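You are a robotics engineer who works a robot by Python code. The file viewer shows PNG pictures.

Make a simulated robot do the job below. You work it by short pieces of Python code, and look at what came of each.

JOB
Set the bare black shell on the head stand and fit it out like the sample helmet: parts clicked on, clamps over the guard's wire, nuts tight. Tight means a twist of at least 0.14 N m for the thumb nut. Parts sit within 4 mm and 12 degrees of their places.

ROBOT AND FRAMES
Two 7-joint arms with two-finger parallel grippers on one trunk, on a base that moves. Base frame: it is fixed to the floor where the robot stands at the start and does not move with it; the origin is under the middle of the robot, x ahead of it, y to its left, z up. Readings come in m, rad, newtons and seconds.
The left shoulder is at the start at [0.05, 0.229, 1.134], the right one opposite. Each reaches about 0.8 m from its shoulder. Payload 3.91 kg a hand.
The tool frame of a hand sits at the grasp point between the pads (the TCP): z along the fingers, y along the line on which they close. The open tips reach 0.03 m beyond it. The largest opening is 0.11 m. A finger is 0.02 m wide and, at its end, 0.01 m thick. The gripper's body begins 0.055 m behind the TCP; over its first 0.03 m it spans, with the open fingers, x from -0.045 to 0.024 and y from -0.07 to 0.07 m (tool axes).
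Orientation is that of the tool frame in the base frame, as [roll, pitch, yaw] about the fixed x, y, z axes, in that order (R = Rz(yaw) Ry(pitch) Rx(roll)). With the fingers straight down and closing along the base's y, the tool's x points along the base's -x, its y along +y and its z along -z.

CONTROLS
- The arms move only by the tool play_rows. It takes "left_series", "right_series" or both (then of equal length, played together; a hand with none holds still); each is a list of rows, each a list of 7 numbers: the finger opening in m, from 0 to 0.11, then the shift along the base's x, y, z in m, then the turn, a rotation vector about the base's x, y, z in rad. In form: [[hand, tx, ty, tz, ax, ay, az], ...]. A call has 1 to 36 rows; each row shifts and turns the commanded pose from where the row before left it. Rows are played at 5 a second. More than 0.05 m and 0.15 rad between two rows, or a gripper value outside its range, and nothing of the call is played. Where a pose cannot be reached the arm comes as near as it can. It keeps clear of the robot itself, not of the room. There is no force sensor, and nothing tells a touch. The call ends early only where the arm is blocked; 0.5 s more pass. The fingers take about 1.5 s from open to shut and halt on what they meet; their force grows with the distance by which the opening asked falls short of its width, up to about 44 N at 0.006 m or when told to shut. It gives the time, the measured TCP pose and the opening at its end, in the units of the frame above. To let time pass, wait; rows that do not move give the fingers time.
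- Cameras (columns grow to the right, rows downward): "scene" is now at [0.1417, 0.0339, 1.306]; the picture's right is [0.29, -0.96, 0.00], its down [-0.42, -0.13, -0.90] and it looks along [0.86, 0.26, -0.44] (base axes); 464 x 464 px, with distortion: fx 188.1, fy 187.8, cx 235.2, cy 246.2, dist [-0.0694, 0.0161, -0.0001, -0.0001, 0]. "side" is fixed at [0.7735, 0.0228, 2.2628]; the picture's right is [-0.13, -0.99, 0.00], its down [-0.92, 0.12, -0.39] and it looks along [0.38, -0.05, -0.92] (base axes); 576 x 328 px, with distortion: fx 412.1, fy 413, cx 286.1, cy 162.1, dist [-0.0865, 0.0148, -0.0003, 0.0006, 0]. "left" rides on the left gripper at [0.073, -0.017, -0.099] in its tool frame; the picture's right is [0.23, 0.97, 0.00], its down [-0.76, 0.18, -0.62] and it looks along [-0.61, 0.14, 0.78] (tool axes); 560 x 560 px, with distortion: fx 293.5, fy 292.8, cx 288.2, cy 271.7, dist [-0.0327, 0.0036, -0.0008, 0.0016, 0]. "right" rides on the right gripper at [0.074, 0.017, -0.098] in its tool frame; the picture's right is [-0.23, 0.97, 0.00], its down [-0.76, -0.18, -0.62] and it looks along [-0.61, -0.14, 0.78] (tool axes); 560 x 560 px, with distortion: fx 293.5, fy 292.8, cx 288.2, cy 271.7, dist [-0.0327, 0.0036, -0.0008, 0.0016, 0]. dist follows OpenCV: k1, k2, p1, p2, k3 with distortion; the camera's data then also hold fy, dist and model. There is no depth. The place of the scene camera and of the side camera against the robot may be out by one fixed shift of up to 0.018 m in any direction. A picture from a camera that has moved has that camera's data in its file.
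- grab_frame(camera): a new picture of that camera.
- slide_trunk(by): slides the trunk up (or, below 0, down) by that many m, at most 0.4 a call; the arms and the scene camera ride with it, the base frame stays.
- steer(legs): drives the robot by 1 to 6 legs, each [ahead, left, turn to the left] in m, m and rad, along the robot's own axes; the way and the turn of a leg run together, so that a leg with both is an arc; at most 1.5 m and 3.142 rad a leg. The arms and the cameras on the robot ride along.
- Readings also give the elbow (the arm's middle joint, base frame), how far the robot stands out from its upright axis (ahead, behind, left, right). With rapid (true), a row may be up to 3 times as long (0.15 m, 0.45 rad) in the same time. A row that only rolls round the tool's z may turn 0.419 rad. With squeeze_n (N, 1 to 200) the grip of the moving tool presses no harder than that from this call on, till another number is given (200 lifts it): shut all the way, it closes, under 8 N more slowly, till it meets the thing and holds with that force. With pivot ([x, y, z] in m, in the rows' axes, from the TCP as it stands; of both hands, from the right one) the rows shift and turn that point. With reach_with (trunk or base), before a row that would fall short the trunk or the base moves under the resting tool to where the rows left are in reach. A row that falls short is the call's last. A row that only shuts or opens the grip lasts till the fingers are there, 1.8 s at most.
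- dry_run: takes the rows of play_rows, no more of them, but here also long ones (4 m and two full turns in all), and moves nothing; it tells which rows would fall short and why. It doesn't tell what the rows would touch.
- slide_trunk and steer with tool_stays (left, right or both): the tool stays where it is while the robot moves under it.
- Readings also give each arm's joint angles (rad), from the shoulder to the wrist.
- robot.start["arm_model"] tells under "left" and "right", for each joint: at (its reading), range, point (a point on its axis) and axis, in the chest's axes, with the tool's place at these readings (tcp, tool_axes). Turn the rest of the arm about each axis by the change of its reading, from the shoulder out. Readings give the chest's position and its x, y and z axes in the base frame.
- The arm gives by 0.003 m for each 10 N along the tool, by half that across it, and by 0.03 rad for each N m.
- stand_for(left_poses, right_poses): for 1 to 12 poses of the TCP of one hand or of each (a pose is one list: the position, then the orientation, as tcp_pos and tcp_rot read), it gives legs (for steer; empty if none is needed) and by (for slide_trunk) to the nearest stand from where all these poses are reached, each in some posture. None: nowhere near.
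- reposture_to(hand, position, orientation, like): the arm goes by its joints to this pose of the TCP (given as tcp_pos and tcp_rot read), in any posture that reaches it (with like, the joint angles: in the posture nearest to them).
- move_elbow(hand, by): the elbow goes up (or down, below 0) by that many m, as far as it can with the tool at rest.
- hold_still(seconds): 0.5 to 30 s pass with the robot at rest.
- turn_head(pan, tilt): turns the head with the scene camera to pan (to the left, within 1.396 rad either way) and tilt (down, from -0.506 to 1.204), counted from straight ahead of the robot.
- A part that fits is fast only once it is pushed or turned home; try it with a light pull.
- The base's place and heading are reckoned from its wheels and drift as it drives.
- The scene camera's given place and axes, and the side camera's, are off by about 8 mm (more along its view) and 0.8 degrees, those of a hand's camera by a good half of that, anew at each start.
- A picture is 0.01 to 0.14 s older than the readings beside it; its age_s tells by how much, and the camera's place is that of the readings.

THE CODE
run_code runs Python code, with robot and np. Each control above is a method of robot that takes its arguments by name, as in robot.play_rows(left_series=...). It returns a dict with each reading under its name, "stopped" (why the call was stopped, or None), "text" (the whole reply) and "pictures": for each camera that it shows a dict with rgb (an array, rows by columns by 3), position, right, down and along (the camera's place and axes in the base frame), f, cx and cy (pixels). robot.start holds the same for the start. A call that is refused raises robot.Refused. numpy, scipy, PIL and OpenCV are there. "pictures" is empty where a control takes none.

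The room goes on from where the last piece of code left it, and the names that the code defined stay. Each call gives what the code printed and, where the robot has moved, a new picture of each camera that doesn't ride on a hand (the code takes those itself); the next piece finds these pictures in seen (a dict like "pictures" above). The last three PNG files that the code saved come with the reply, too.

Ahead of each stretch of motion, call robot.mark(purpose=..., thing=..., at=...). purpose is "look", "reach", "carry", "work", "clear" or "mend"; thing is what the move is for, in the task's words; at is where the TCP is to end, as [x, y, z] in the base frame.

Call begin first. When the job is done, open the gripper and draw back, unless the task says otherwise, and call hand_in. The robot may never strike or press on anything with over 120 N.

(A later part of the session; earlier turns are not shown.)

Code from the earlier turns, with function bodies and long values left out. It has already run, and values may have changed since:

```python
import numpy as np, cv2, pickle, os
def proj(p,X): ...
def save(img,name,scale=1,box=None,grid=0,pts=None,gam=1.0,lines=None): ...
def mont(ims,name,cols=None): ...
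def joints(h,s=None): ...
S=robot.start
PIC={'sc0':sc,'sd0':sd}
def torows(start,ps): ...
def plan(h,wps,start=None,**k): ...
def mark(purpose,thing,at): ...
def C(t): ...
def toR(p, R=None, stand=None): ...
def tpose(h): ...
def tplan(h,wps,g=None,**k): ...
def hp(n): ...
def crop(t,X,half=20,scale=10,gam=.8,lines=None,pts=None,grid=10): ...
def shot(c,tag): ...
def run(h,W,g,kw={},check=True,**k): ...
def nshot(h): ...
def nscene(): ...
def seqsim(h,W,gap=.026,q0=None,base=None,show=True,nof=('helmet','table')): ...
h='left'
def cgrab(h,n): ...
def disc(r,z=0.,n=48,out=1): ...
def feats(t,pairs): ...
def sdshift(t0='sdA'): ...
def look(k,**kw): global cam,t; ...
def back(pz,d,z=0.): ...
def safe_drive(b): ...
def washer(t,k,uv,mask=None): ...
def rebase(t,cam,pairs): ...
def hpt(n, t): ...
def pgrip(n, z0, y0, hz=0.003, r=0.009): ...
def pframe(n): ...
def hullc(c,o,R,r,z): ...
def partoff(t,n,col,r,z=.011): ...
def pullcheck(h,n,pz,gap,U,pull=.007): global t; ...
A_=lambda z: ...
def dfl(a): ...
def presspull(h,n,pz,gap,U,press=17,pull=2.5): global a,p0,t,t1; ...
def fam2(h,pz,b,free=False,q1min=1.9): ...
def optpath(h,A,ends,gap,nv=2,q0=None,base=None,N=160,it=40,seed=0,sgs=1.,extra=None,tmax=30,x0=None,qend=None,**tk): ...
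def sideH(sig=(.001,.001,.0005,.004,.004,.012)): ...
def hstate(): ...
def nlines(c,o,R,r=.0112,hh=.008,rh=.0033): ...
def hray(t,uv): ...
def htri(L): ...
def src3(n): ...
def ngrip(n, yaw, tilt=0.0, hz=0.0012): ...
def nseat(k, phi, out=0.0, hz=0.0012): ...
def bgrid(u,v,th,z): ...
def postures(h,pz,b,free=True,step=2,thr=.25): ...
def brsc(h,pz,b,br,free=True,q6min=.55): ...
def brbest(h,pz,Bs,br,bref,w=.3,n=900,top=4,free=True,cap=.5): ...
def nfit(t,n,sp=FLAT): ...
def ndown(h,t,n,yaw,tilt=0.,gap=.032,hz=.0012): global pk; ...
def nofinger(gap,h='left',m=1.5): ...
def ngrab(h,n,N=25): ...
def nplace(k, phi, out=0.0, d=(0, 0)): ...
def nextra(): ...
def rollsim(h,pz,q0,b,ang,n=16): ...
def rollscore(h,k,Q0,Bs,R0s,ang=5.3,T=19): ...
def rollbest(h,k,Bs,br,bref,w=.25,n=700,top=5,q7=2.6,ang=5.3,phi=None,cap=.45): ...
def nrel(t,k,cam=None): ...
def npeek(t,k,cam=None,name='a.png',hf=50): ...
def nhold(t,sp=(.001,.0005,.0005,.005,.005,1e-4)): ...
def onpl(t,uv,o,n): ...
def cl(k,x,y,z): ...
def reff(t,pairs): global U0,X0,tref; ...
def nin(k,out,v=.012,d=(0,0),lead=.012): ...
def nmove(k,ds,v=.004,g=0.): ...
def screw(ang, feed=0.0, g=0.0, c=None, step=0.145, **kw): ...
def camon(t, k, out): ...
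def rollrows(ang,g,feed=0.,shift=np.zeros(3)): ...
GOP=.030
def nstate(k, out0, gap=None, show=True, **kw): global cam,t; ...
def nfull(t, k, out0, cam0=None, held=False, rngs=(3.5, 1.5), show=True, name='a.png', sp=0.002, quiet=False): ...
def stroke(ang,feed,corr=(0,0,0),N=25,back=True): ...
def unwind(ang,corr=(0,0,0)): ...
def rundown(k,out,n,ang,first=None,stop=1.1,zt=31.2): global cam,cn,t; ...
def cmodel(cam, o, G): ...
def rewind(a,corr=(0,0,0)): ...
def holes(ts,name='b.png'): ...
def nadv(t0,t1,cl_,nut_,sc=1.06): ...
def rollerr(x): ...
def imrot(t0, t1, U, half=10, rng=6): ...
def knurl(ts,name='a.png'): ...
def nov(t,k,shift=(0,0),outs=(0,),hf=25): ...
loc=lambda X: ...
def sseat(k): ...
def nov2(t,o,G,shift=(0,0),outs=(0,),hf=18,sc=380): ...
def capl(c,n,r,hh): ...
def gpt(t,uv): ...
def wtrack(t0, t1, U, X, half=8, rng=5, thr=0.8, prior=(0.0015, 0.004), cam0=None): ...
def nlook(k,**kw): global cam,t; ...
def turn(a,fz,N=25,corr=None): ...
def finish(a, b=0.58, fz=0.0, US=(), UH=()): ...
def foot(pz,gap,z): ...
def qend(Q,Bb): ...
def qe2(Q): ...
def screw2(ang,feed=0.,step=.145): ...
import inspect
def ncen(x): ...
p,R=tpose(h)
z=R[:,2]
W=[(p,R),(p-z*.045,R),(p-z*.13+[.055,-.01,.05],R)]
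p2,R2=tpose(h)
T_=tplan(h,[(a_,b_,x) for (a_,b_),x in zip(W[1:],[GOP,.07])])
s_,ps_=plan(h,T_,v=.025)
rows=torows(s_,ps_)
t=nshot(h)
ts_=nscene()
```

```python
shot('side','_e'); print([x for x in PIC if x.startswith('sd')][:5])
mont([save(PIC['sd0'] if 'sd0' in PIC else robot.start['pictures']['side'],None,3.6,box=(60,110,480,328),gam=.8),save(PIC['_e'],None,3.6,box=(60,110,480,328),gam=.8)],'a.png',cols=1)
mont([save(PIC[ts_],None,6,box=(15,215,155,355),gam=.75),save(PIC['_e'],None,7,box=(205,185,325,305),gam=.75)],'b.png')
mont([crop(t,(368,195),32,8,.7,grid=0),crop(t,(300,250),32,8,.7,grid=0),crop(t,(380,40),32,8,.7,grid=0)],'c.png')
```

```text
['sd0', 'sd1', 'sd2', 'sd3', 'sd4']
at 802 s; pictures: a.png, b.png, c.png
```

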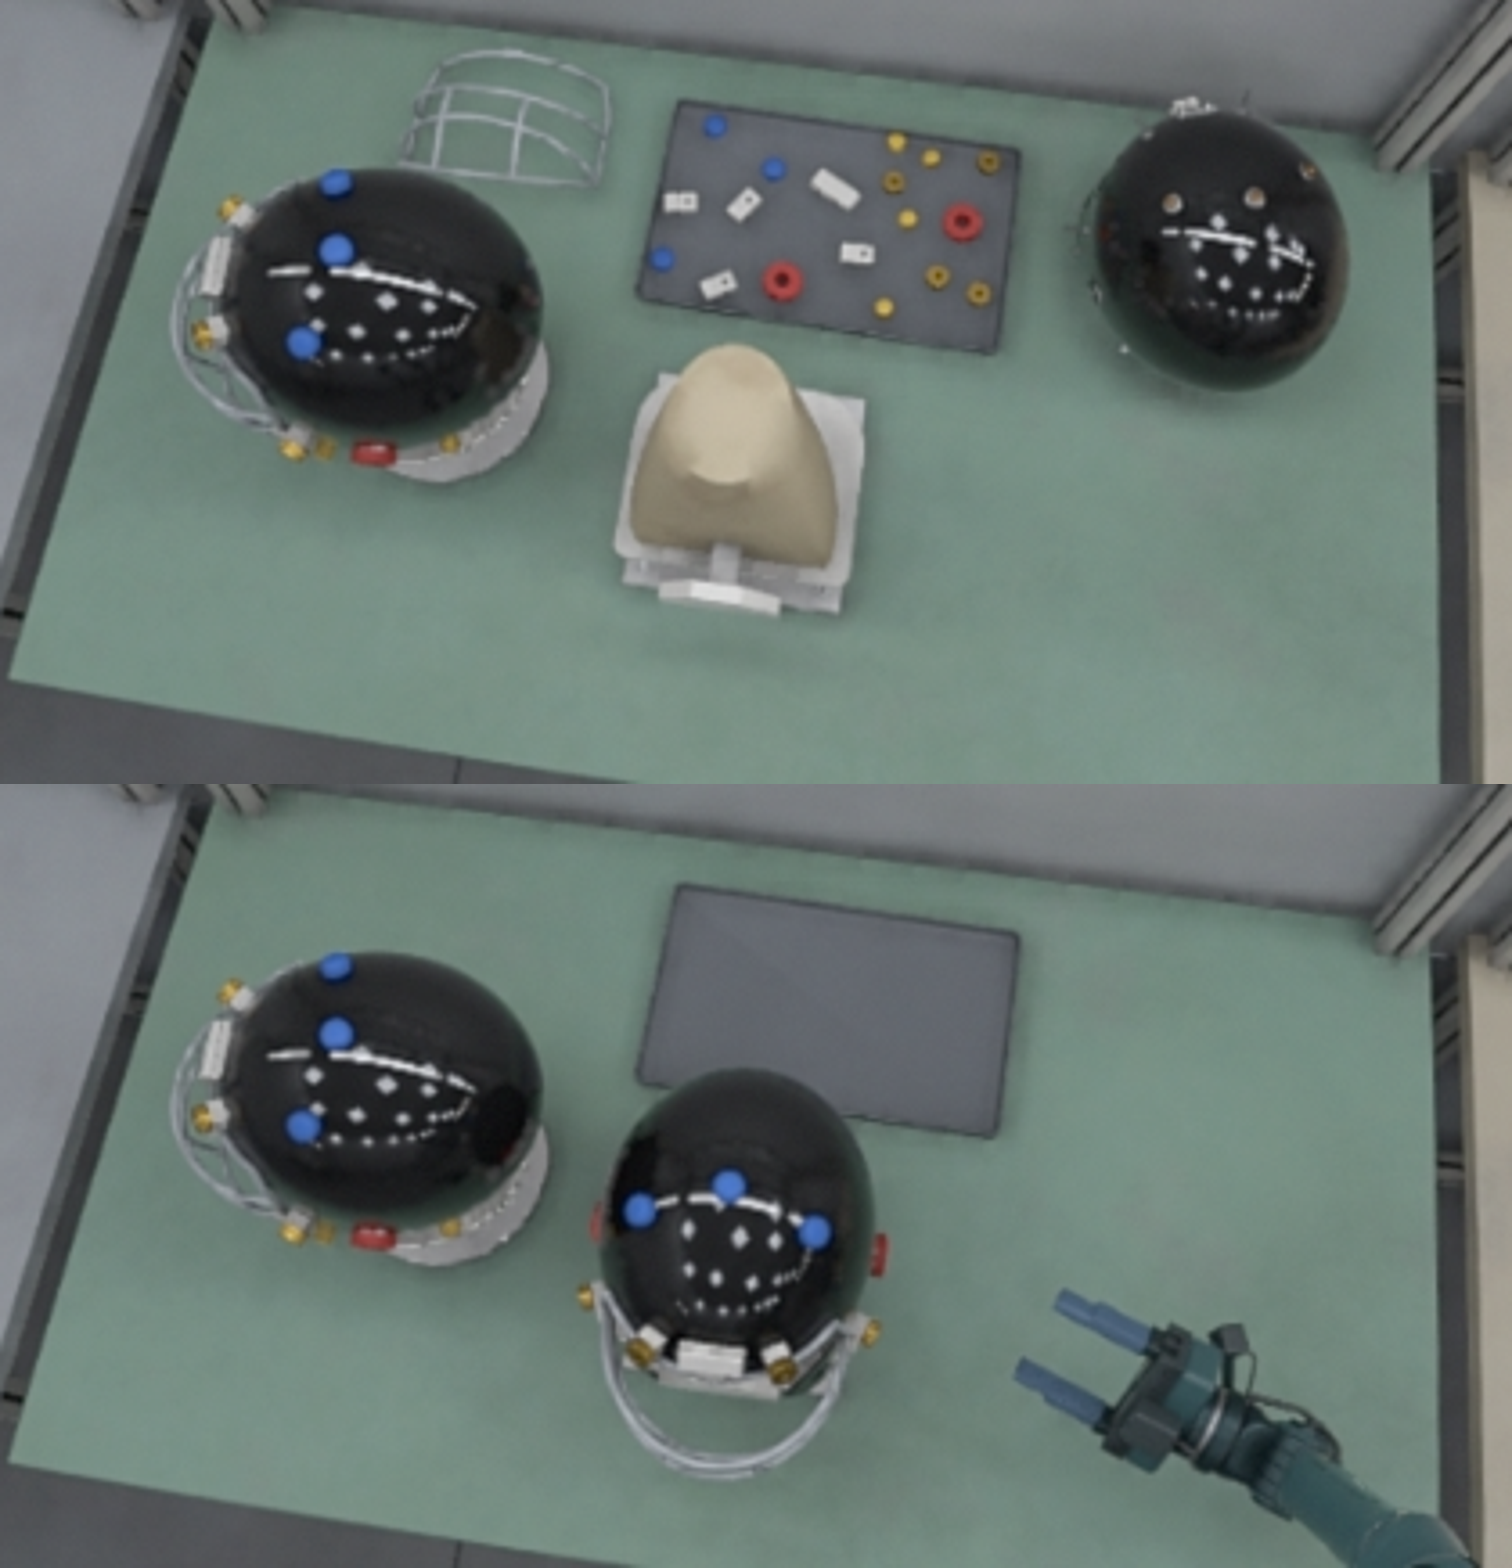

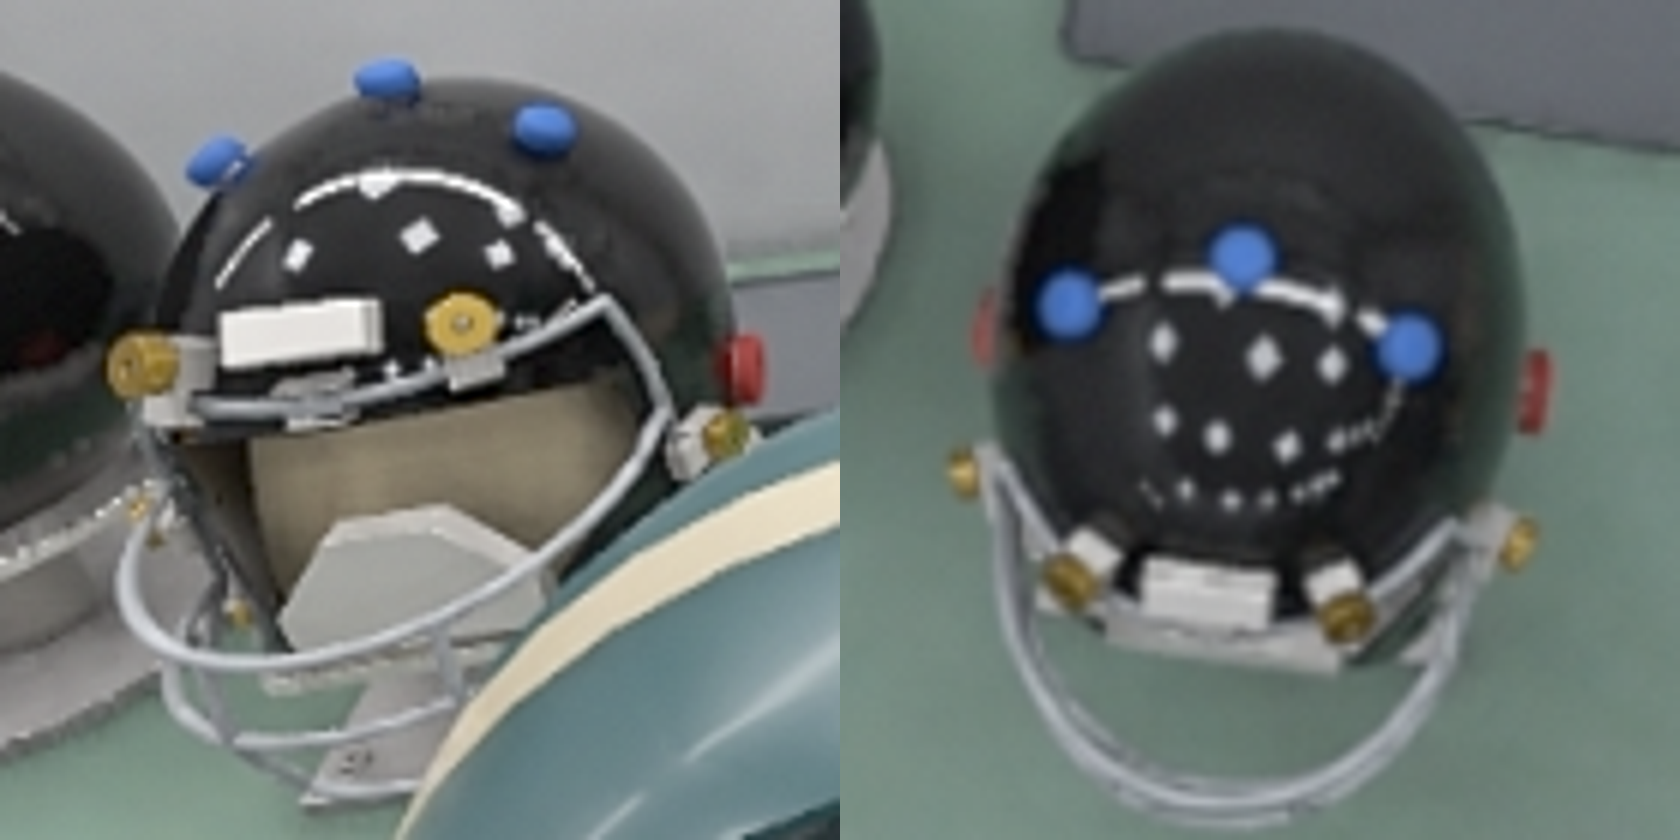

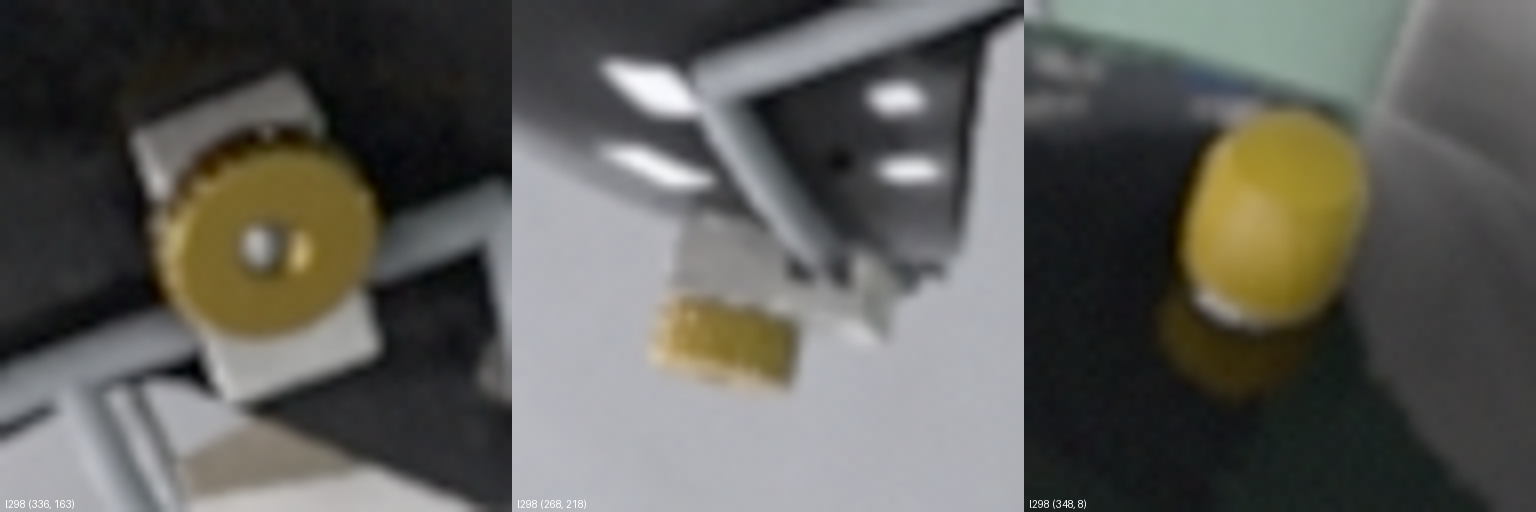

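```python
mont([save(PIC[x],None,.92) for x in('l245','l247','l248','l249','l250','l254')],'a.png',cols=3)
for n in('snBt-','snFt-'):
    for x in ('l248','l249','l250','l254','l255','l270',ts_):
        c_=C(x); X=hp(n); 
        if (X-c_['position'])@c_['along']>0: print(n,x,proj(c_,X).round(0))
```

```text
snBt- l248 [410.   4.]
snBt- l249 [296. -23.]
snBt- l254 [474.  39.]
snBt- l255 [319.  81.]
snBt- l270 [262. 280.]
snBt- sc53 [ 78. 289.]
snFt- l248 [217. 126.]
snFt- l249 [ 172. -141.]
snFt- l254 [ 534. -104.]
snFt- l255 [400.  27.]
snFt- l270 [209. 238.]
snFt- sc53 [ 57. 317.]
at 802 s; pictures: a.png
```

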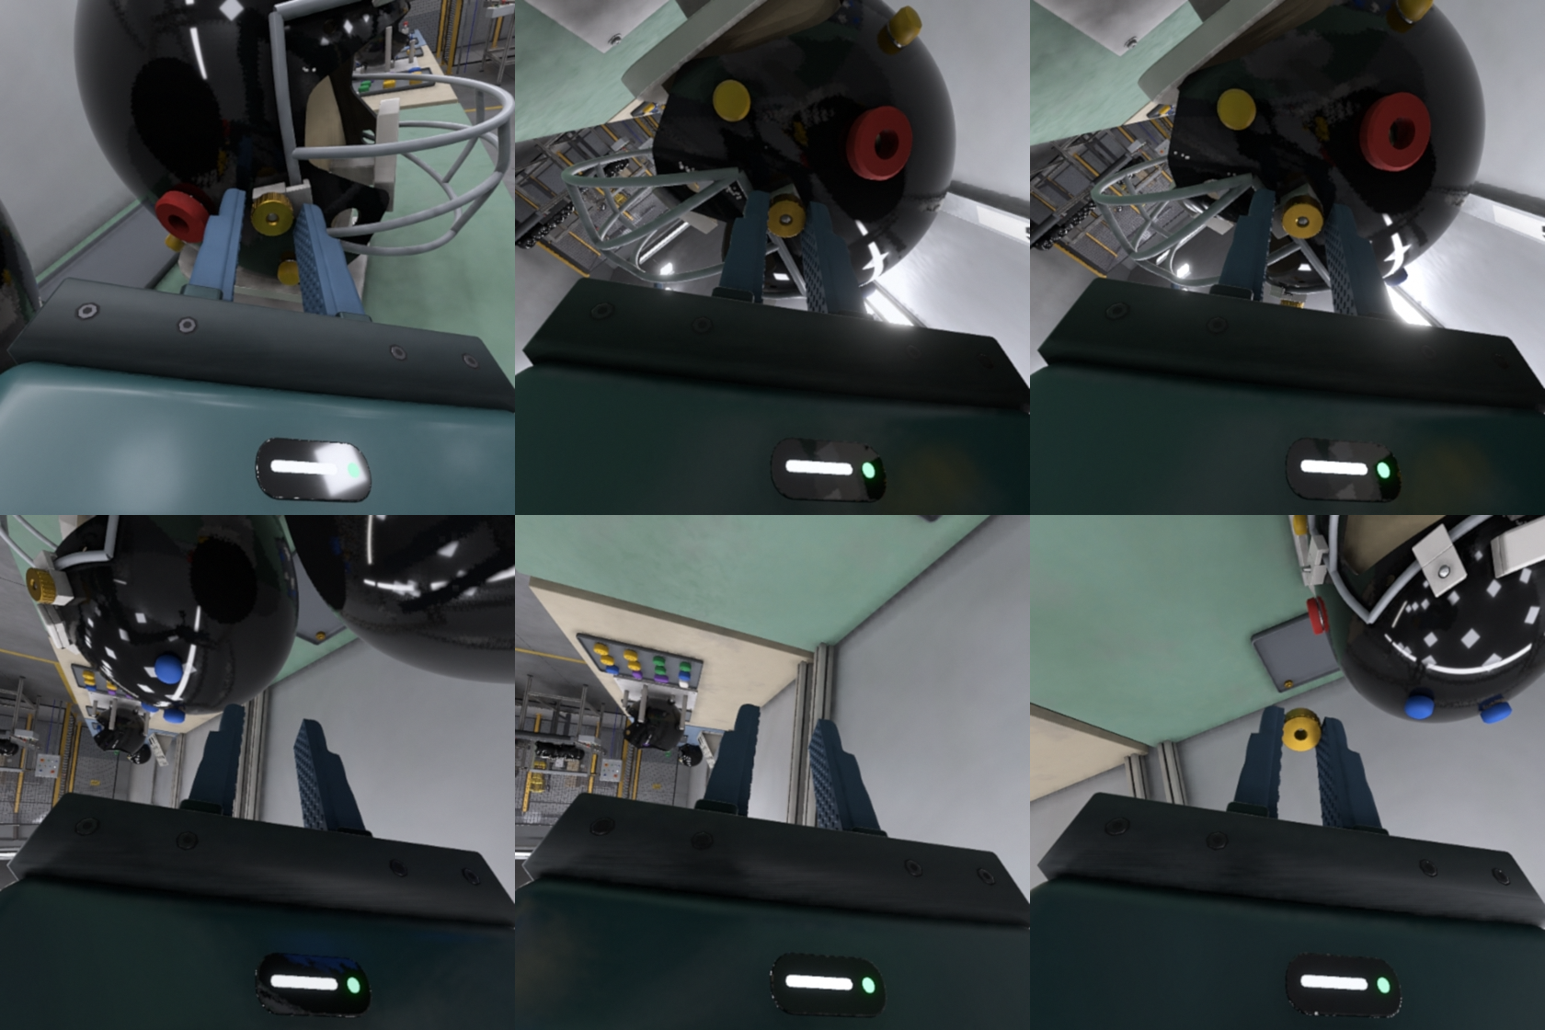

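Request:
hand_in()

```text
Handed in.
```

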